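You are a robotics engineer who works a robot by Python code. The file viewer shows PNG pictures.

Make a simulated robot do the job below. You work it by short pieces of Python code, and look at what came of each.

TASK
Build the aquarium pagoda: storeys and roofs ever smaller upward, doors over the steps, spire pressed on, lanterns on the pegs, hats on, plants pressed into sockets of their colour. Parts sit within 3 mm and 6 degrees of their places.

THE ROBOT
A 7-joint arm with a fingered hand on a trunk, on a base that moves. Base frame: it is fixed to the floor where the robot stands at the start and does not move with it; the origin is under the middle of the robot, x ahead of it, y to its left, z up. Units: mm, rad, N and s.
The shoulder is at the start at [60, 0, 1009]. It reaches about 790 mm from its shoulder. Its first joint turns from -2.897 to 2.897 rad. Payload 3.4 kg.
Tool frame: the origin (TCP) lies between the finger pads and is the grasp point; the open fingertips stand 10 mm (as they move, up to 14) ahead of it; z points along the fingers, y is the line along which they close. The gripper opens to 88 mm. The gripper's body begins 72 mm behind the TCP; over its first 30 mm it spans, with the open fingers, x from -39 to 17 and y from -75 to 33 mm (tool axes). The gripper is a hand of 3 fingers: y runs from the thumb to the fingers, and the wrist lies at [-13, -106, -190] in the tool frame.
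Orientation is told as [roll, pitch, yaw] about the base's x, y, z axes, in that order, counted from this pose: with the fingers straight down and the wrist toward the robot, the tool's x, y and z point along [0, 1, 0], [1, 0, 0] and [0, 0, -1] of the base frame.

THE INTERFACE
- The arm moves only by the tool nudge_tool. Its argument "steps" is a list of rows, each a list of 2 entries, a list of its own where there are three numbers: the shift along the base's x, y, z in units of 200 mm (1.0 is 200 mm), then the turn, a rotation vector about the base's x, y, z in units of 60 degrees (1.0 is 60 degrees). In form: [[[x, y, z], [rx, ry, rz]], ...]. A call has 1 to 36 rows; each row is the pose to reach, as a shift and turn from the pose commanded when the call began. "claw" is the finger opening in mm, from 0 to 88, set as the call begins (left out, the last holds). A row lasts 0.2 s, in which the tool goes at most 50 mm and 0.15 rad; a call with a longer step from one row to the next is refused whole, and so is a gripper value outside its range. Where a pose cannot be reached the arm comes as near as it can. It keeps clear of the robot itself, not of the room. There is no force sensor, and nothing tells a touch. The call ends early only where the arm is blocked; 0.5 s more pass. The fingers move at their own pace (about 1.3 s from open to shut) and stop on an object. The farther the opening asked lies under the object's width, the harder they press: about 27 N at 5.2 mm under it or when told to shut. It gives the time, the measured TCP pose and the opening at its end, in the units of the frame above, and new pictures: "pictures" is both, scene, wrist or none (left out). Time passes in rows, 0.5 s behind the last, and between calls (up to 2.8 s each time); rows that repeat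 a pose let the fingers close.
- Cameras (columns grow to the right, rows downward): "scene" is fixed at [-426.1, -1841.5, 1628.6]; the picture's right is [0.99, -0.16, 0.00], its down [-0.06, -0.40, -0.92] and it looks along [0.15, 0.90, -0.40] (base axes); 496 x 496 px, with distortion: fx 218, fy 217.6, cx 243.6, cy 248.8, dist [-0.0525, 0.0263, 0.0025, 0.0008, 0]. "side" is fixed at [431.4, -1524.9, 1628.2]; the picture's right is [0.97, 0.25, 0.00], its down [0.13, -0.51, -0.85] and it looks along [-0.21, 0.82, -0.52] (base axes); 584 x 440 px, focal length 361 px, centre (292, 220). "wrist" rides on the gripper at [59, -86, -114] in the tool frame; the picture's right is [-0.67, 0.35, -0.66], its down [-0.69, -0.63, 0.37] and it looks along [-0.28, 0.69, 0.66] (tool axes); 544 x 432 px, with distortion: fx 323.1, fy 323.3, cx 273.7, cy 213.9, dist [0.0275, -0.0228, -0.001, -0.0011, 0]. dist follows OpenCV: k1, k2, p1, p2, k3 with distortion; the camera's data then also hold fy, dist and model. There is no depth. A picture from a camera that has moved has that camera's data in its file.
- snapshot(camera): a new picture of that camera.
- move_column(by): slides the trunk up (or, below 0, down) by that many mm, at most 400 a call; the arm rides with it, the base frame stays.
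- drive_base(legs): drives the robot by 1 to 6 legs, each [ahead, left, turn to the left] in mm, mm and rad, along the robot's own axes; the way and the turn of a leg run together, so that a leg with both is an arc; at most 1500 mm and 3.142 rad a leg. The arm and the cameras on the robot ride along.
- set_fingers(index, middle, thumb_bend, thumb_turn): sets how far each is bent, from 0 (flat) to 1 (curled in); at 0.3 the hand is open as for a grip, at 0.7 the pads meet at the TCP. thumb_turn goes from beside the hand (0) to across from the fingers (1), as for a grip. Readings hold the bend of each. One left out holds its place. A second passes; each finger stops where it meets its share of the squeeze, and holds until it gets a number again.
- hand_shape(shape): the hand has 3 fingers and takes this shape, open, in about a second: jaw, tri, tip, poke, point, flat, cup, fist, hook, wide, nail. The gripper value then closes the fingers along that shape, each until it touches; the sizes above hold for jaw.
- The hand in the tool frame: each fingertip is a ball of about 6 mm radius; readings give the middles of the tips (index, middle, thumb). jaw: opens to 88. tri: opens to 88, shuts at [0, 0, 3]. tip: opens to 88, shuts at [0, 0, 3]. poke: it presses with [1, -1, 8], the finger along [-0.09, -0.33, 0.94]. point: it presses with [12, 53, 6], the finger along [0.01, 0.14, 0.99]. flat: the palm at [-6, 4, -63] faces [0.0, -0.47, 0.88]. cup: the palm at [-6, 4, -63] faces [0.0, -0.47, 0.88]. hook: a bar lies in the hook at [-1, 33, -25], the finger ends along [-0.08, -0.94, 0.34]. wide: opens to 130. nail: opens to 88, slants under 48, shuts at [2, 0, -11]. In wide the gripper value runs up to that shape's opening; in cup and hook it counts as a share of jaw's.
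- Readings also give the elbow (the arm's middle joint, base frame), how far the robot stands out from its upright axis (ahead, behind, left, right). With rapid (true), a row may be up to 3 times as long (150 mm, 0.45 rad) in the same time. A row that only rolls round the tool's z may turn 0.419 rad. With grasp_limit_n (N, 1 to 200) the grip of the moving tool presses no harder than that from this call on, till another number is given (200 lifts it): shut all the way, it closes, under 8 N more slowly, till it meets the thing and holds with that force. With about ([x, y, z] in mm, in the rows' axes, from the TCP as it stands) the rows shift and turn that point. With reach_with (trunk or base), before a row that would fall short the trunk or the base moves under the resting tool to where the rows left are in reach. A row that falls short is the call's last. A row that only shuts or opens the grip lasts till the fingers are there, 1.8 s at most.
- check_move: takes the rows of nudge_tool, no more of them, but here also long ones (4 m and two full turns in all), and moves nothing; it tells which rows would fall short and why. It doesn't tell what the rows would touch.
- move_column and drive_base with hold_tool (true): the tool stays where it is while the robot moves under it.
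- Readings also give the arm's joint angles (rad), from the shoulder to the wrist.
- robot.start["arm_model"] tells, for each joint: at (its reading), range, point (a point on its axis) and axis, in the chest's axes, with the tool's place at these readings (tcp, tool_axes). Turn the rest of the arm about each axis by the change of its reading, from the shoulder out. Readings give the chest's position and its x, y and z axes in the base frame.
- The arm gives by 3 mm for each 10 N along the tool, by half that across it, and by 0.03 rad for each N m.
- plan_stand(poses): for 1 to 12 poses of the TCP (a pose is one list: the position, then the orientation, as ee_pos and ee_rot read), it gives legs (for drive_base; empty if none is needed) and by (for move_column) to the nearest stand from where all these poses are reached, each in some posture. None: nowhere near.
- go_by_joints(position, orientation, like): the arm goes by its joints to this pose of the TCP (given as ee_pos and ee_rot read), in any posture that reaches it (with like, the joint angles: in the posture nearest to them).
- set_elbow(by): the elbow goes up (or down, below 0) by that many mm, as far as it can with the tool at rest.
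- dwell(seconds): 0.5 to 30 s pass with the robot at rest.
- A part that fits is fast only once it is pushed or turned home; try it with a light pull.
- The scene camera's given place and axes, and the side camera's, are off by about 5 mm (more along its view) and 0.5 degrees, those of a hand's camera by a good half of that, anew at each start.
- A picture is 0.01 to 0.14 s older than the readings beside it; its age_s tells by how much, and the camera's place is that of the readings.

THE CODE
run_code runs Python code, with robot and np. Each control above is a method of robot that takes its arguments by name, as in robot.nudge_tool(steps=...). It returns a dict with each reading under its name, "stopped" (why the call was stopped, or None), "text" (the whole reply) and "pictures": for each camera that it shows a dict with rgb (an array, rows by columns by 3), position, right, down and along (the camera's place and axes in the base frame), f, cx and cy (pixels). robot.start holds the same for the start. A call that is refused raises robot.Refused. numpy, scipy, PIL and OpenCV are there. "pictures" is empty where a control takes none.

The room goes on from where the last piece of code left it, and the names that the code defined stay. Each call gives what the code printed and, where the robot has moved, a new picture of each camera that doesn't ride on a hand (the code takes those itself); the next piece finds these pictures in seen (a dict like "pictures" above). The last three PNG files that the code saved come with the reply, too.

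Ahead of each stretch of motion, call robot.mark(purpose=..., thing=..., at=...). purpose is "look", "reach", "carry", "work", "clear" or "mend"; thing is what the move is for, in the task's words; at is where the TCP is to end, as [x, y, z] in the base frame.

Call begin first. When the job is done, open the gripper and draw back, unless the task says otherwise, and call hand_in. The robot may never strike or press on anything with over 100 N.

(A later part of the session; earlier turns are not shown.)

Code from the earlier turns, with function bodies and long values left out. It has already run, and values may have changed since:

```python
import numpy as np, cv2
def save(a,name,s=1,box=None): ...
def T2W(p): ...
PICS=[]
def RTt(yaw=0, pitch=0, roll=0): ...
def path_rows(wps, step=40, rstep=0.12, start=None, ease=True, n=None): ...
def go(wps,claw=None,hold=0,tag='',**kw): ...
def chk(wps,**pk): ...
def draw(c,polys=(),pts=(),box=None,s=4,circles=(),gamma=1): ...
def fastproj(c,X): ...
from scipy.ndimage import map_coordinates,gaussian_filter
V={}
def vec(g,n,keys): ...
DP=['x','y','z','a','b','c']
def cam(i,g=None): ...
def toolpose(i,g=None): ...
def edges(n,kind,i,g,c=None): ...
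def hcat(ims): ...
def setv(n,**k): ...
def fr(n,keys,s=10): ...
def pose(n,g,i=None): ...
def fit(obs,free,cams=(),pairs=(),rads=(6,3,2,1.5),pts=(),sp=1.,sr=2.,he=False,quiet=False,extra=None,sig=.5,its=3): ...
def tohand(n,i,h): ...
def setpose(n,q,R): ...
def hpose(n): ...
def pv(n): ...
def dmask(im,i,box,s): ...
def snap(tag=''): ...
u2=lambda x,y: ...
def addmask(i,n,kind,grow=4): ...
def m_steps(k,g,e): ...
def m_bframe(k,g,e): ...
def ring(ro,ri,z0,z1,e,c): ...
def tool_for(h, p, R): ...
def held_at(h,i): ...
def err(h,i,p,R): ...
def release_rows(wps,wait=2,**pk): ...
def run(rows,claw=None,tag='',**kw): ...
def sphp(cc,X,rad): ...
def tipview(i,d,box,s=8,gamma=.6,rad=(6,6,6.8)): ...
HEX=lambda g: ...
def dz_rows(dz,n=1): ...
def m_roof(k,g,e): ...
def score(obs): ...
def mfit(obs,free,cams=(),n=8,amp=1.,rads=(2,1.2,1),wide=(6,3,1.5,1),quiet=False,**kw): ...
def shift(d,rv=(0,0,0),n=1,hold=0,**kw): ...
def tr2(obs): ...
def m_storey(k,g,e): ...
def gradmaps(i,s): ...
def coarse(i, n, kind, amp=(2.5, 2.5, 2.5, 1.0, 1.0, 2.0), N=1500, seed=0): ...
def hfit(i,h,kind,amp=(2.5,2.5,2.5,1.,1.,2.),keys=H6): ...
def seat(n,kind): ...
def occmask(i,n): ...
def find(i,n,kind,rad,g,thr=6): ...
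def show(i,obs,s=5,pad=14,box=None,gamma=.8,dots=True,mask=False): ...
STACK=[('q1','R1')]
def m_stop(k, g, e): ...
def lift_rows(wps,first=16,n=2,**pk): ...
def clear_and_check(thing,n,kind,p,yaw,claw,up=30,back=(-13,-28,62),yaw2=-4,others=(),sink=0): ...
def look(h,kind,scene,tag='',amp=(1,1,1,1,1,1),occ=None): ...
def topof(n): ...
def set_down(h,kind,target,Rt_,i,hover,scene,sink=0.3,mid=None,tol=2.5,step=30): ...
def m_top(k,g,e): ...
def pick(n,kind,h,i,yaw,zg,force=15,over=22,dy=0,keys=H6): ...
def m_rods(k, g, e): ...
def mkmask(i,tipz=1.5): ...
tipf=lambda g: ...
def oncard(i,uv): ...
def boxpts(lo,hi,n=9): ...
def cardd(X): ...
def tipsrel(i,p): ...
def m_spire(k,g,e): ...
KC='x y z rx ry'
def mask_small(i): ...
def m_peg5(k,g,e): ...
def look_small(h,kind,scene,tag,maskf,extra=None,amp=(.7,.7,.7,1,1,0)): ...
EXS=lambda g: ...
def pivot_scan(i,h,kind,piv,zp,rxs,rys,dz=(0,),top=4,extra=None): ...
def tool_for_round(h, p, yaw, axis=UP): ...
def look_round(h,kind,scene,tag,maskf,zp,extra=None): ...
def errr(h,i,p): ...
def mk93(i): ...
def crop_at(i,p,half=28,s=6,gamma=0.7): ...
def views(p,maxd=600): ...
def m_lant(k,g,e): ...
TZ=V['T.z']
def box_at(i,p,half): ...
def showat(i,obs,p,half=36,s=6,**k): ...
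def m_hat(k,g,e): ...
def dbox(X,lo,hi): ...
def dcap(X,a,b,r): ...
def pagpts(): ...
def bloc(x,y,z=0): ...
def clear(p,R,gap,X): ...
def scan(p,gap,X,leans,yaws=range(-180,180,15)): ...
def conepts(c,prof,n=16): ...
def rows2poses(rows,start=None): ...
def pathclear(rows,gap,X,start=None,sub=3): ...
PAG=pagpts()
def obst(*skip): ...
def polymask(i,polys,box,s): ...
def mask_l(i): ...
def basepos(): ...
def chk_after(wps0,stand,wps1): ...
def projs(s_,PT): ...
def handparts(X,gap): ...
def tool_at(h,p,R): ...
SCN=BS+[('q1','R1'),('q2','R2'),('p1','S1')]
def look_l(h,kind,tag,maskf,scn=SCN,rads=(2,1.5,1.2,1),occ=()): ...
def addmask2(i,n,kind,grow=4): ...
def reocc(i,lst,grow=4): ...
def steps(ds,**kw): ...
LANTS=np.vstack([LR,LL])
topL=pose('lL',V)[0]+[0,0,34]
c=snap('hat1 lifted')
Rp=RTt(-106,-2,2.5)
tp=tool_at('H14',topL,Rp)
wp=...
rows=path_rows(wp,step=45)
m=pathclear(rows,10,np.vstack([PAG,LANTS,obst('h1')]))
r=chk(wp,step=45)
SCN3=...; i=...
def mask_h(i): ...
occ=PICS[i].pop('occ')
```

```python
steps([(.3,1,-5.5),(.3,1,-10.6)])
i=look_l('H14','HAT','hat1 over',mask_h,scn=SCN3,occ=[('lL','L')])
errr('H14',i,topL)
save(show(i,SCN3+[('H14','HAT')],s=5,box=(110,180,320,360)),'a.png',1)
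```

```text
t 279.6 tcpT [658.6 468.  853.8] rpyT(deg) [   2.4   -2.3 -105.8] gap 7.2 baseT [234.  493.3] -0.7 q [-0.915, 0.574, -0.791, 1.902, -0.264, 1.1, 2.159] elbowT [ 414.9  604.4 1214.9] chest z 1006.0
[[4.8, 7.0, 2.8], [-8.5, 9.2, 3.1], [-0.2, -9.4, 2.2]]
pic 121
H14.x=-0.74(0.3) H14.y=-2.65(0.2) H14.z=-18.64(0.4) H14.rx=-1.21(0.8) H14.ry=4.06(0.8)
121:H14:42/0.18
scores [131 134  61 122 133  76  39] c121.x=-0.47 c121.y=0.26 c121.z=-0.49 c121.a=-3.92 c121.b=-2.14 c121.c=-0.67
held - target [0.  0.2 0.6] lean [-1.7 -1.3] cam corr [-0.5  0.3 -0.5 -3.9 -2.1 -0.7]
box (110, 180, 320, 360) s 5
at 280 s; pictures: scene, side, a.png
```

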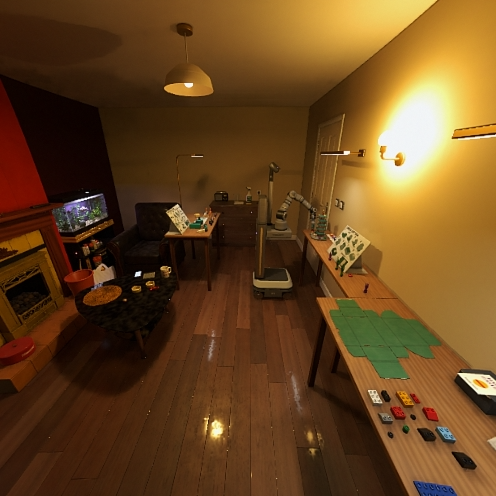

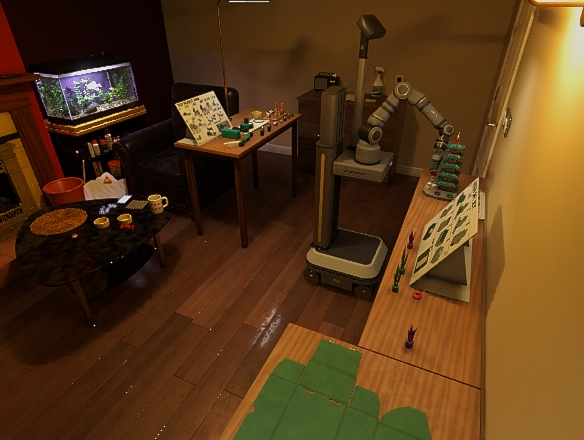

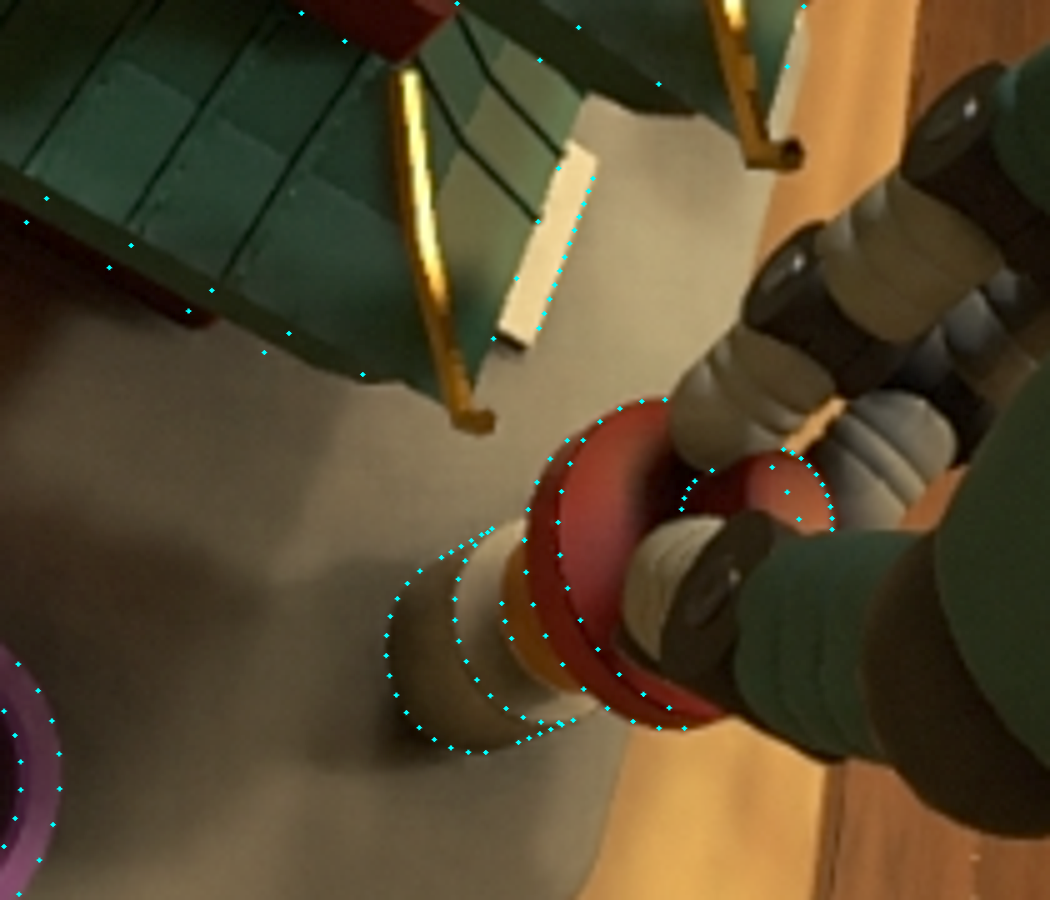

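```python
steps([(0,-.1,-1.8),(0,-.1,-3.5)])
i=look_l('H14','HAT','hat1 lower',mask_h,scn=SCN3,occ=[('lL','L')])
errr('H14',i,topL)
save(show(i,SCN3+[('H14','HAT')],s=5,box=(110,180,320,360)),'a.png',1)
```

```text
t 280.3 tcpT [658.2 469.3 849. ] rpyT(deg) [   2.4   -2.3 -105.8] gap 7.2 baseT [233.9 493.3] -0.7 q [-0.913, 0.583, -0.787, 1.904, -0.258, 1.091, 2.162] elbowT [ 413.6  605.2 1212. ] chest z 1006.0
[[4.8, 7.0, 2.8], [-8.5, 9.2, 3.1], [-0.2, -9.4, 2.2]]
pic 122
H14.x=-0.73(0.3) H14.y=-2.58(0.2) H14.z=-18.78(0.4) H14.rx=-0.85(0.8) H14.ry=4.64(0.8)
122:H14:40/0.15
scores [34 53 64 72 76 47 25] c122.x=2.40 c122.y=0.16 c122.z=2.94 c122.a=-0.57 c122.b=-0.46 c122.c=1.01
held - target [ 4.1  2.3 -1.2] lean [-2.1 -2. ] cam corr [ 2.4  0.2  2.9 -0.6 -0.5  1. ]
box (110, 180, 320, 360) s 5
at 280 s; pictures: scene, side, a.png
```

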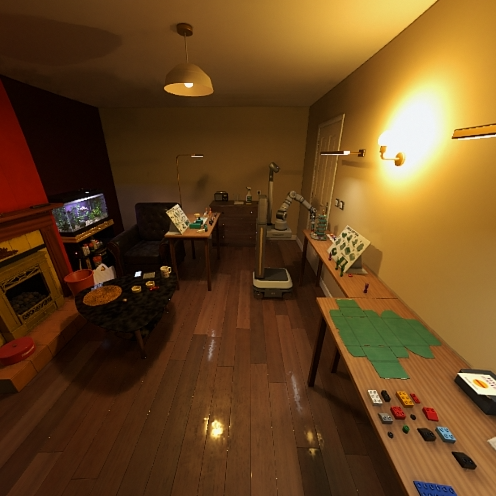

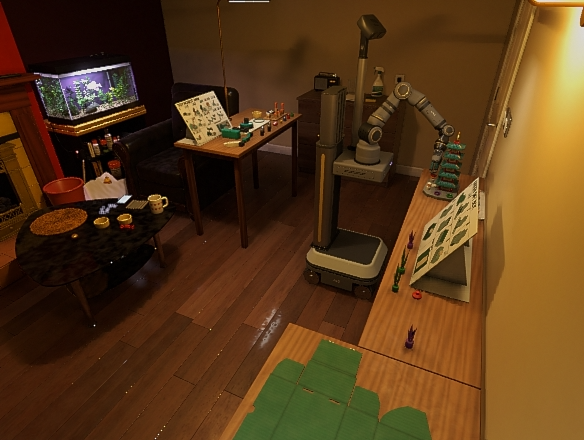

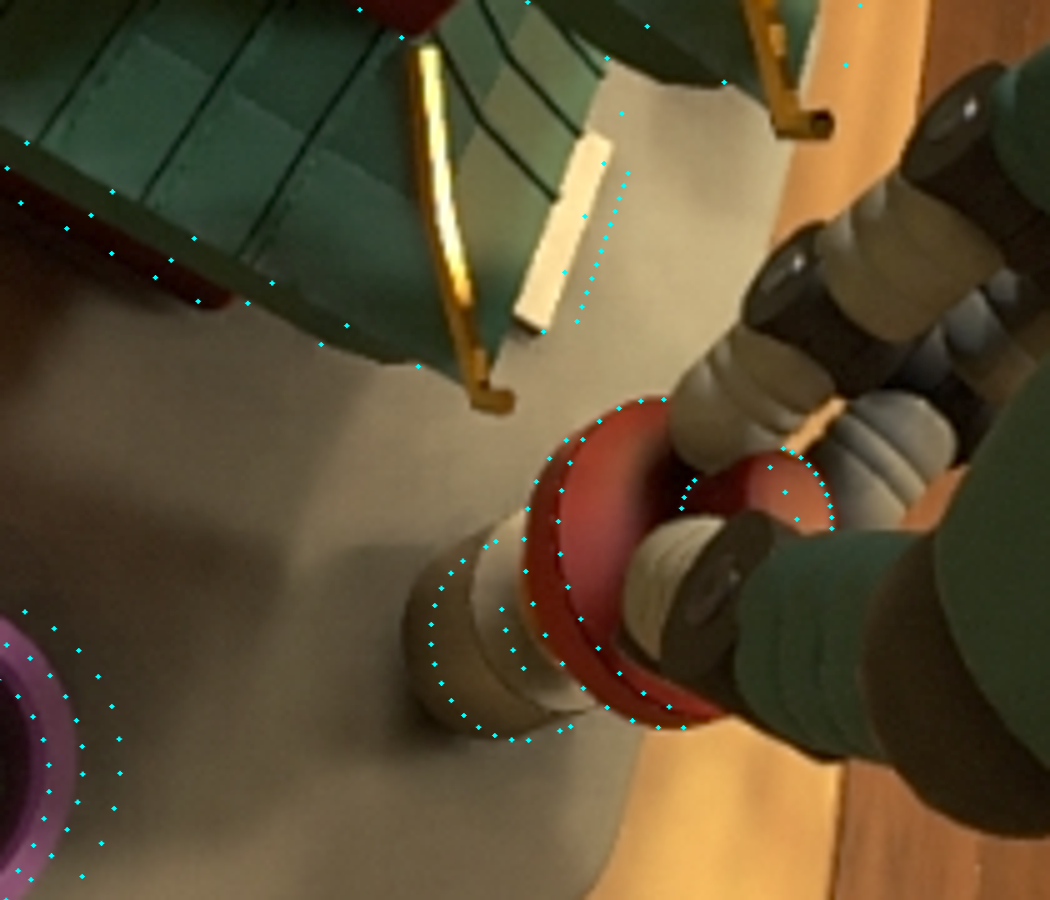

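```python
def relocal(i,scn,occ,n=10):
    for s_ in DP: V['c%d.%s'%(i,s_)]=0.
    reocc(i,occ+STACK)
    mfit([(i,n_,k) for n_,k in scn],{},cams=[i],n=n)
relocal(i,SCN3,[('H14','HAT'),('lL','L')])
errr('H14',i,topL)
save(show(i,SCN3+[('H14','HAT')],s=5,box=(110,180,320,360)),'a.png',1)
```

```text
scores [34 53 64 72 76 47 25 60 30 48 65 79] c122.x=2.21 c122.y=0.30 c122.z=3.25 c122.a=0.40 c122.b=-1.41 c122.c=0.35
held - target [ 4.   2.6 -1. ] lean [-2.1 -2. ] cam corr [ 2.2  0.3  3.2  0.4 -1.4  0.3]
box (110, 180, 320, 360) s 5
at 280 s; pictures: a.png
```

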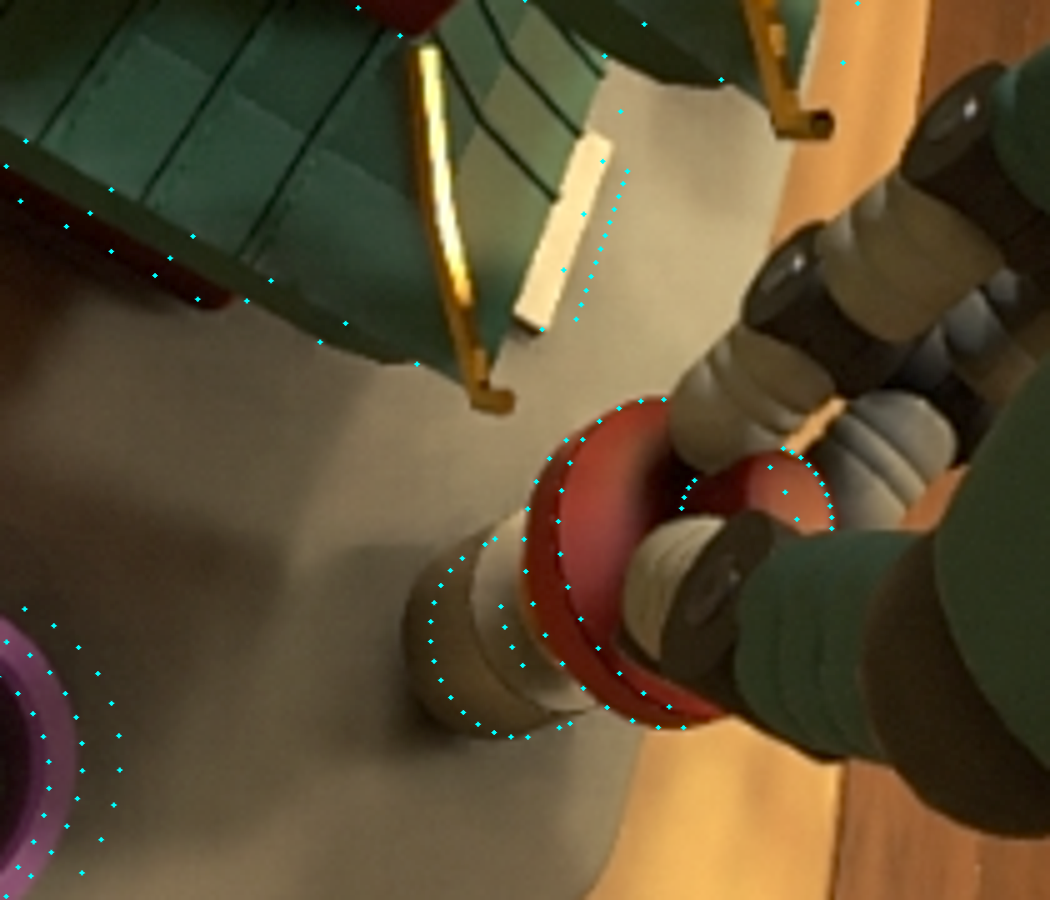

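```python
import time,itertools
def locgrid(i,scn,occ,amp=2.4,st=.8,top=4):
    t0=time.time()
    for s_ in DP: V['c%d.%s'%(i,s_)]=0.
    reocc(i,occ+STACK);obs=[(i,n,k) for n,k in scn]
    c=cam(i);im=gaussian_filter(np.sqrt(PICS[i]['rgb']/255.),(1,1,0))
    gy,gx=np.gradient(im,axis=(0,1));m=PICS[i]['mask']>0
    Ps=[];Ts=[]
    for n,k in scn:
        P,T,vis=edges(n,k,i,V,c);u=fastproj(c,P);ok=np.isfinite(u).all(1)&(u[:,0]>8)&(u[:,0]<535)&(u[:,1]>8)&(u[:,1]<423)&vis
        P,T,u=P[ok],T[ok],u[ok].astype(int);mm=m.copy()
        for o,om in PICS[i]['occ'].items():
            if o==n: break
            mm|=om>0
        ok=~mm[u[:,1],u[:,0]];Ps.append(P[ok]);Ts.append(T[ok])
    P=np.vstack(Ps);T=np.vstack(Ts);d=fastproj(c,P+.3*T)-fastproj(c,P);d/=np.linalg.norm(d,axis=1)[:,None]+1e-9
    res=[]
    for o in itertools.product(np.arange(-amp,amp+.01,st),repeat=3):
        u=fastproj(c,P-np.array(o));x=np.clip(u[:,0].round().astype(int),0,543);y=np.clip(u[:,1].round().astype(int),0,431)
        g=np.linalg.norm(gx[y,x]*-d[:,1:]+gy[y,x]*d[:,:1],axis=1);res.append((np.minimum(g,.04).sum(),o))
    res.sort(reverse=True);out=[]
    for s,o in res[:top]:
        for s_,v in zip(DP,list(o)+[0,0,0]): V['c%d.%s'%(i,s_)]=float(v)
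        fit(obs,{},cams=[i],rads=(2,1.2,1),quiet=True);out.append((score(obs),vec(V,'c%d'%i,DP).copy()))
    s,v=max(out,key=lambda a:a[0])
    for s_,x in zip(DP,v): V['c%d.%s'%(i,s_)]=float(x)
    print('loc',[int(a[0]) for a in out],v.round(1),'%.1fs'%(time.time()-t0))
print(DP)
locgrid(i,SCN3,[('H14','HAT'),('lL','L')])
errr('H14',i,topL)
save(show(i,SCN3+[('H14','HAT')],s=5,box=(110,180,320,360)),'a.png',1)
```

```text
['x', 'y', 'z', 'a', 'b', 'c']
loc [121, 116, 116, 101] [-1.6 -1.5  1.  -0.2  0.5  1.9] 5.4s
held - target [ 0.   0.6 -3. ] lean [-2. -2.] cam corr [-1.6 -1.5  1.  -0.2  0.5  1.9]
box (110, 180, 320, 360) s 5
at 280 s; pictures: a.png
```

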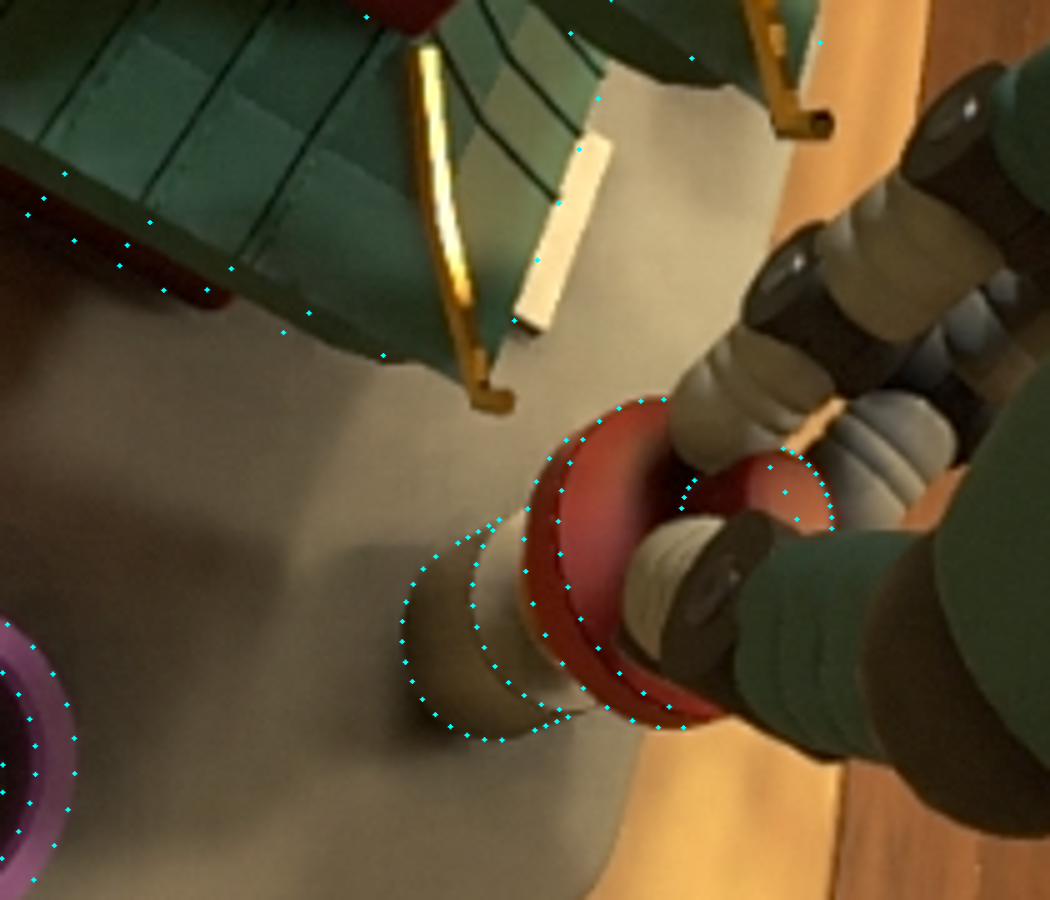

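```python
def look_g(h,kind,tag,maskf,scn,occ=(),rads=(2,1.5,1.2,1)):
    c=snap(tag);i=c['i'];maskf(i)
    fit([(i,h,kind)],fr(h,KC,1.5),rads=rads)
    locgrid(i,scn,[(h,kind)]+list(occ))
    return i
steps([(0,-.4,-1.3),(0,-.4,-2.6)])
i=look_g('H14','HAT','hat1 down',mask_h,scn=SCN3,occ=[('lL','L')])
errr('H14',i,topL)
save(show(i,SCN3+[('H14','HAT')],s=5,box=(110,180,320,360)),'a.png',1)
```

```text
t 281.4 tcpT [657.8 468.5 845.4] rpyT(deg) [   2.4   -2.3 -105.8] gap 7.2 baseT [233.9 493.3] -0.7 q [-0.908, 0.592, -0.784, 1.902, -0.255, 1.084, 2.162] elbowT [ 416.6  604.9 1211.4] chest z 1006.0
[[4.8, 7.0, 2.8], [-8.5, 9.2, 3.1], [-0.2, -9.4, 2.2]]
pic 123
H14.x=-0.75(0.3) H14.y=-2.76(0.2) H14.z=-18.82(0.4) H14.rx=-0.85(0.8) H14.ry=4.97(0.9)
123:H14:40/0.16
loc [124, 126, 102, 124] [-1.2 -1.7 -0.6 -6.3 -3.2  1.3] 5.5s
held - target [ 0.2  0.2 -5.5] lean [-2.3 -1.9] cam corr [-1.2 -1.7 -0.6 -6.3 -3.2  1.3]
box (110, 180, 320, 360) s 5
at 281 s; pictures: scene, side, a.png
```

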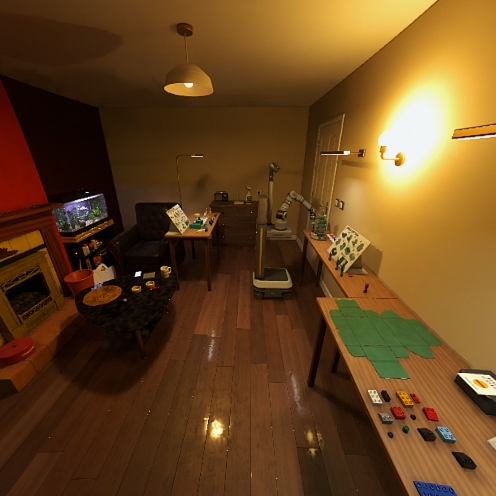

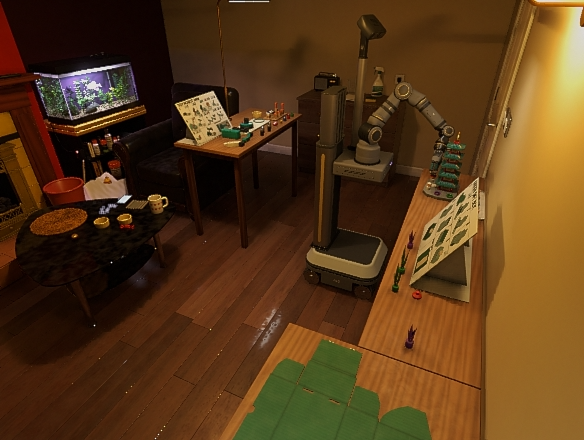

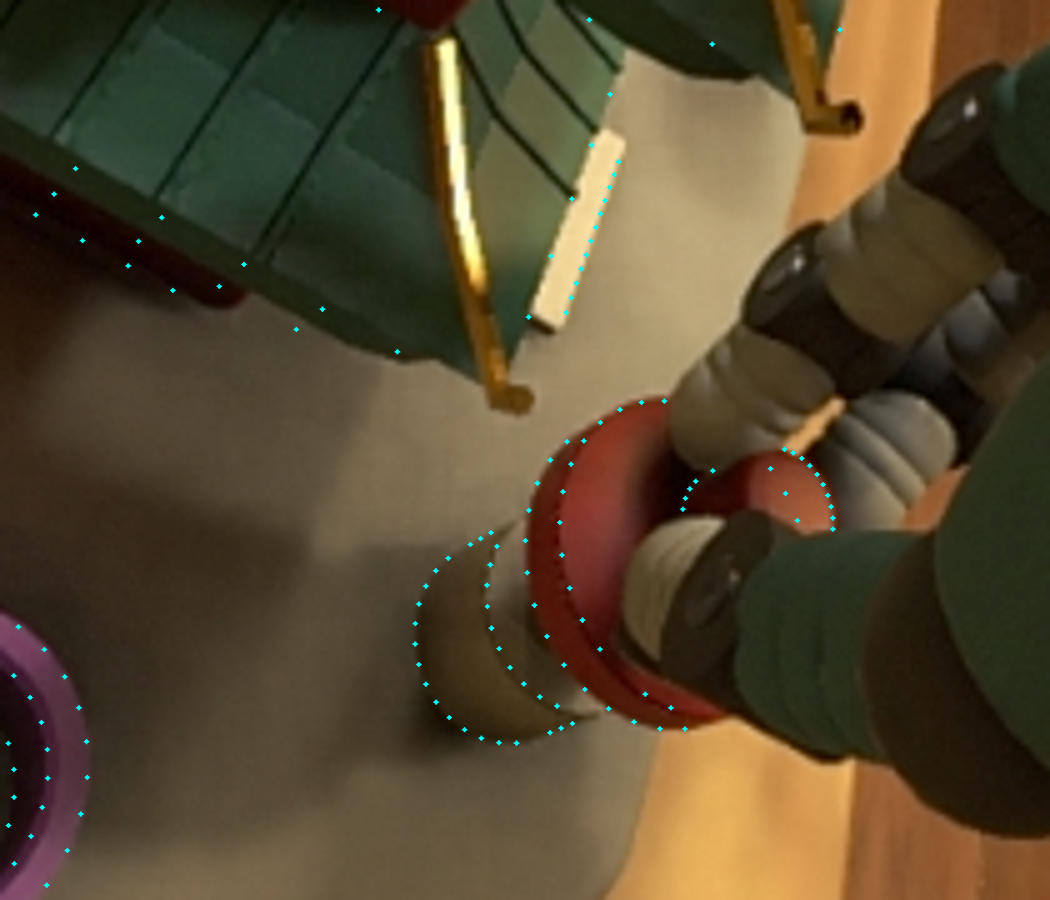

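```python
p,R=toolpose(i)
HL=conepts(topL-[0,0,5.6],[(0,15.2),(5.7,15.2),(11.7,5.9),(20,5.9)])
wp=[(p+[-1,0,16],R),(p+[-24,3,42],RTt(-98,-1,4)),(np.array([592,450,940.]),RTt(-70,0,3))]
rows=release_rows(wp,wait=2,start=(p,R),step=28)
pathclear(rows,24,PAG,start=(p,R));pathclear(rows,24,HL,start=(p,R))
robot.mark(purpose='clear',thing='hat',at=T2W(wp[-1][0]).tolist())
run(rows,claw=24)
c=snap('hat1 placed');i=c['i'];mkmask(i)
setv('hL',x=topL[0],y=topL[1],z=topL[2]-5.6,yaw=0,rx=0,ry=0)
SCN4=SCN+[('q3','R3'),('lR','L'),('lL','L')]
locgrid(i,SCN4,[('hL','HAT'),('lL','L'),('lR','L')])
fit([(i,'hL','HAT')],fr('hL',KC,1.5),rads=(2,1.2,1));print(pose('hL',V)[0]-topL)
save(show(i,SCN4+[('hL','HAT')],s=4,box=(0,80,300,380)),'a.png',1)
```

```text
clearance 14i 14i 14i 19b 33i 44i 52i 60i 66i 66i
clearance 2t 2t 4t 11t 29t 46i 62i 77i 89i 96i
t 284.7 tcpT [592.9 449.3 938.1] rpyT(deg) [  2.8   0.5 -70.2] gap 23.7 baseT [234.  493.3] -0.7 q [-1.173, -0.403, -0.853, 2.391, -1.031, 1.223, 2.066] elbowT [ 286.4  406.2 1256.2] chest z 1006.1
pic 124
loc [225, 217, 235, 206] [ 0.1 -2.  -0.3 -2.  -2.5 -2.4] 5.6s
hL.x=656.40(0.2) hL.y=468.52(0.2) hL.z=827.99(0.6) hL.rx=-0.40(0.5) hL.ry=-0.13(0.5)
124:hL:77/0.15
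[ 0.4  0.7 -5.6]
box (0, 80, 300, 380) s 4
at 285 s; pictures: scene, side, a.png
```

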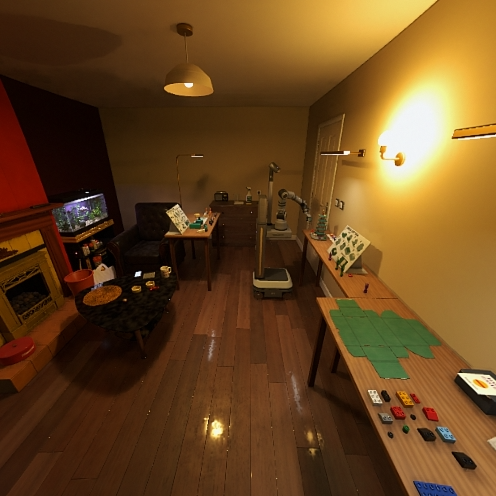

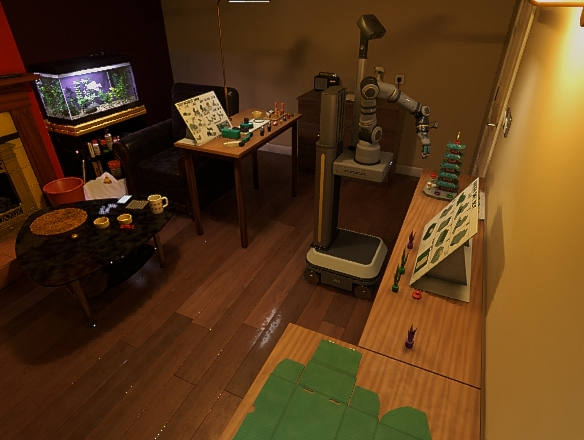

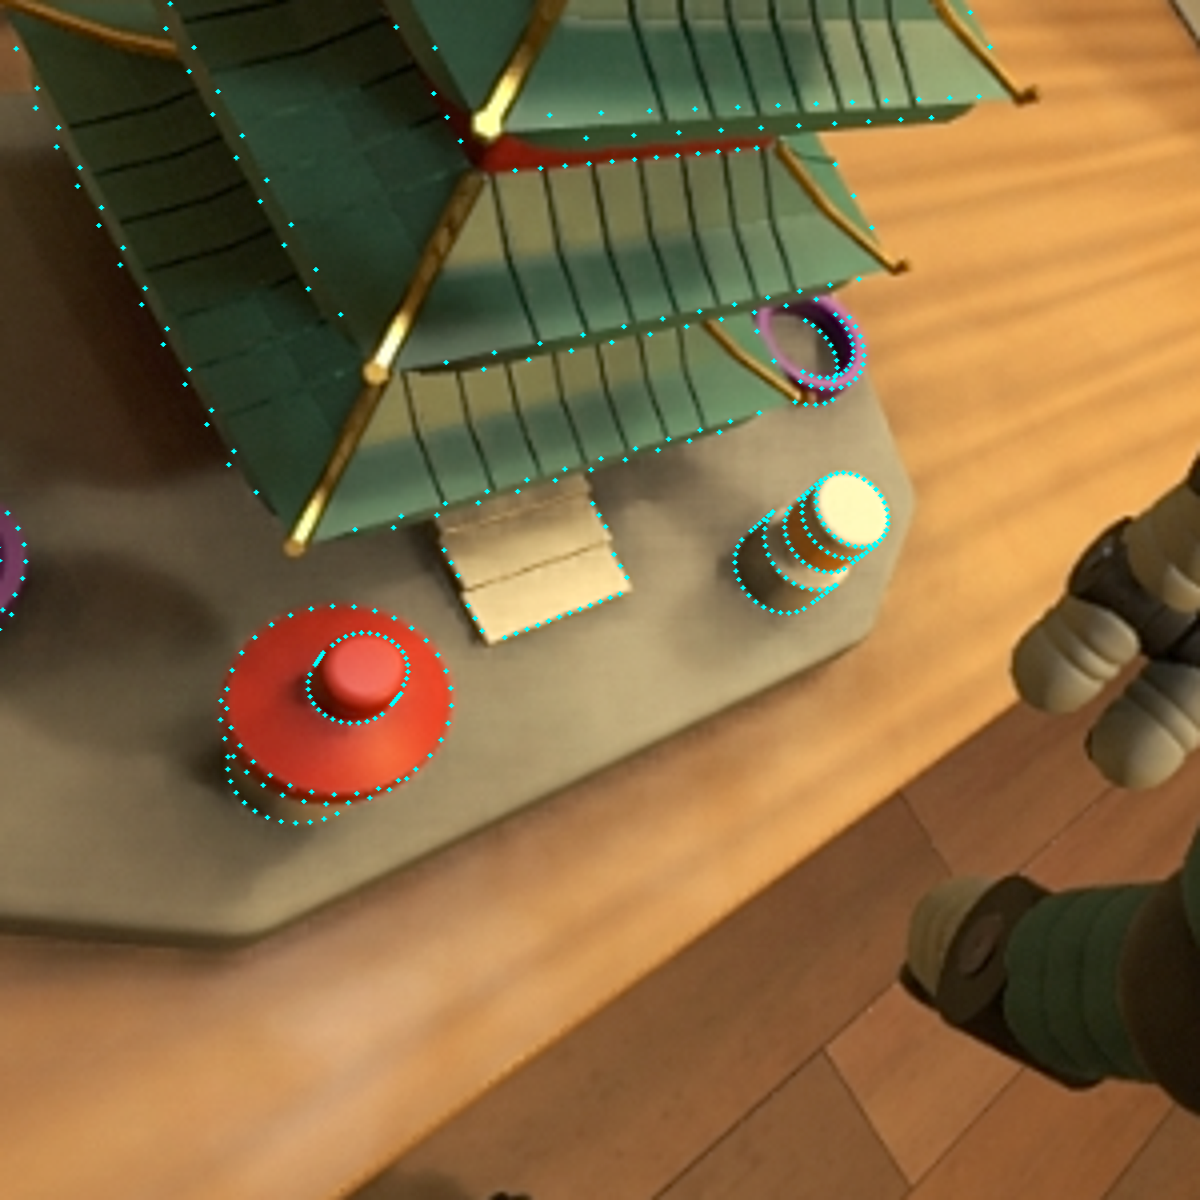

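```python
setv('h2',x=705,y=-440,z=TZ,yaw=0)
for k in (95,105): mkmask(k)
fit([(k,'h2','HAT') for k in (95,15,19)],fr('h2','x y',3),cams=[95,15,19],rads=(4,2,1.2,1))
ph=pose('h2',V)[0]
print('yaw      ',' '.join('%4d '%y for y in range(-120,121,15)))
scan(ph+[0,0,19.3],24,obst('h2'),(-5,0,3,6),range(-120,121,15))
save(hcat([showat(k,[('h2','HAT')],ph+[0,0,10],30,7) for k in (95,15,19)]),'a.png',1)
```

```text
h2.x=706.85(0.7) h2.y=-440.44(0.7)
95:h2:84/0.12 15:h2:62/0.15 19:h2:79/0.12
yaw       -120  -105   -90   -75   -60   -45   -30   -15     0    15    30    45    60    75    90   105   120 
lean  -5:  -23r  -14c  -11t  -20c    0t    3b  -10b  -15b  -15b  -13b   -7b   -3i   -6i   -8i   -6i   -6m   -8m
lean   0:  -15r  -10t  -11c  -13c    1t   -5b  -13b  -13b  -13b  -13b    1b    1i   -3i   -7i   -8i   -5m   -9m
lean   3:  -16c  -11t  -18c   -7c    1b   -9b  -14b  -14b  -13b   -9b    6b    3i   -2i   -6i   -8i   -5b   -9m
lean   6:  -18c  -11t  -21c   -2t   -3b  -13b  -15b  -15b  -14b   -7b   10c    6i    0i   -4i   -7i   -5b   -9b
box (198, 235, 258, 295) s 7
box (0, 240, 60, 300) s 7
box (44, 212, 104, 272) s 7
at 285 s; pictures: a.png
```

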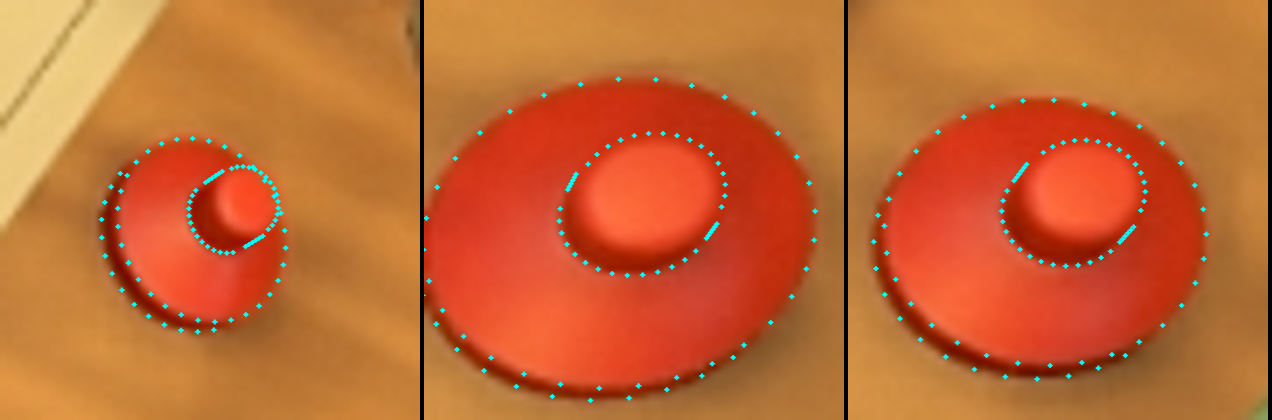

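```python
for nm,p in dict(g2=(637,-442,850),g1=(638,-337,850),pu1=(641,-169,830),pu2=(710,-649,830)).items(): print(nm,views(np.array(p,float),520))
def cropb(i,p,half,s):
    b=box_at(i,p,half);print(i,b,s);return draw(PICS[i],box=b,s=s,gamma=.7)
save(hcat([cropb(k,(637,-442,850),110,4) for k in (5,4)]),'a.png',1)
save(hcat([cropb(k,(637,-442,850),110,4) for k in (8,28)]),'b.png',1)
save(hcat([cropb(k,(638,-337,850),62,7) for k in (95,105)]),'c.png',1)
```

```text
g2 [(105, 6, [112, 94]), (105, 7, [111, 95]), (158, 5, [93, 199]), (219, 19, [17, 316]), (230, 28, [23, 278]), (239, 8, [45, 259]), (263, 4, [134, 276]), (293, 109, [201, 210]), (297, 95, [246, 317]), (300, 105, [285, 248]), (410, 3, [292, 377])]
g1 [(171, 41, [436, 345]), (194, 40, [345, 352]), (239, 105, [178, 275]), (242, 109, [105, 302]), (267, 95, [126, 268]), (359, 3, [225, 320]), (422, 118, [483, 145]), (423, 117, [481, 145]), (427, 116, [459, 156]), (433, 119, [459, 154])]
pu1 [(147, 41, [138, 41]), (176, 55, [386, 336]), (181, 40, [94, 115]), (207, 54, [315, 343]), (263, 118, [415, 176]), (265, 117, [412, 177]), (272, 116, [387, 190]), (278, 119, [386, 187]), (353, 3, [84, 213]), (448, 14, [397, 398]), (500, 2, [271, 376])]
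pu2 [(140, 27, [194, 117]), (173, 26, [156, 167]), (212, 17, [447, 413]), (213, 18, [450, 411]), (229, 16, [392, 410]), (254, 6, [440, 305]), (254, 7, [439, 306]), (281, 25, [178, 218]), (294, 5, [369, 317]), (329, 15, [295, 314]), (335, 19, [298, 351]), (339, 28, [292, 339]), (347, 8, [292, 339]), (415, 4, [301, 236]), (466, 95, [381, 317]), (469, 109, [241, 93]), (490, 105, [356, 179])]
5 (0, 89, 220, 309) 4
4 (24, 165, 244, 385) 4
8 (0, 149, 220, 369) 4
28 (0, 168, 220, 388) 4
95 (63, 206, 187, 330) 7
105 (115, 213, 239, 337) 7
at 285 s; pictures: a.png, b.png, c.png
```

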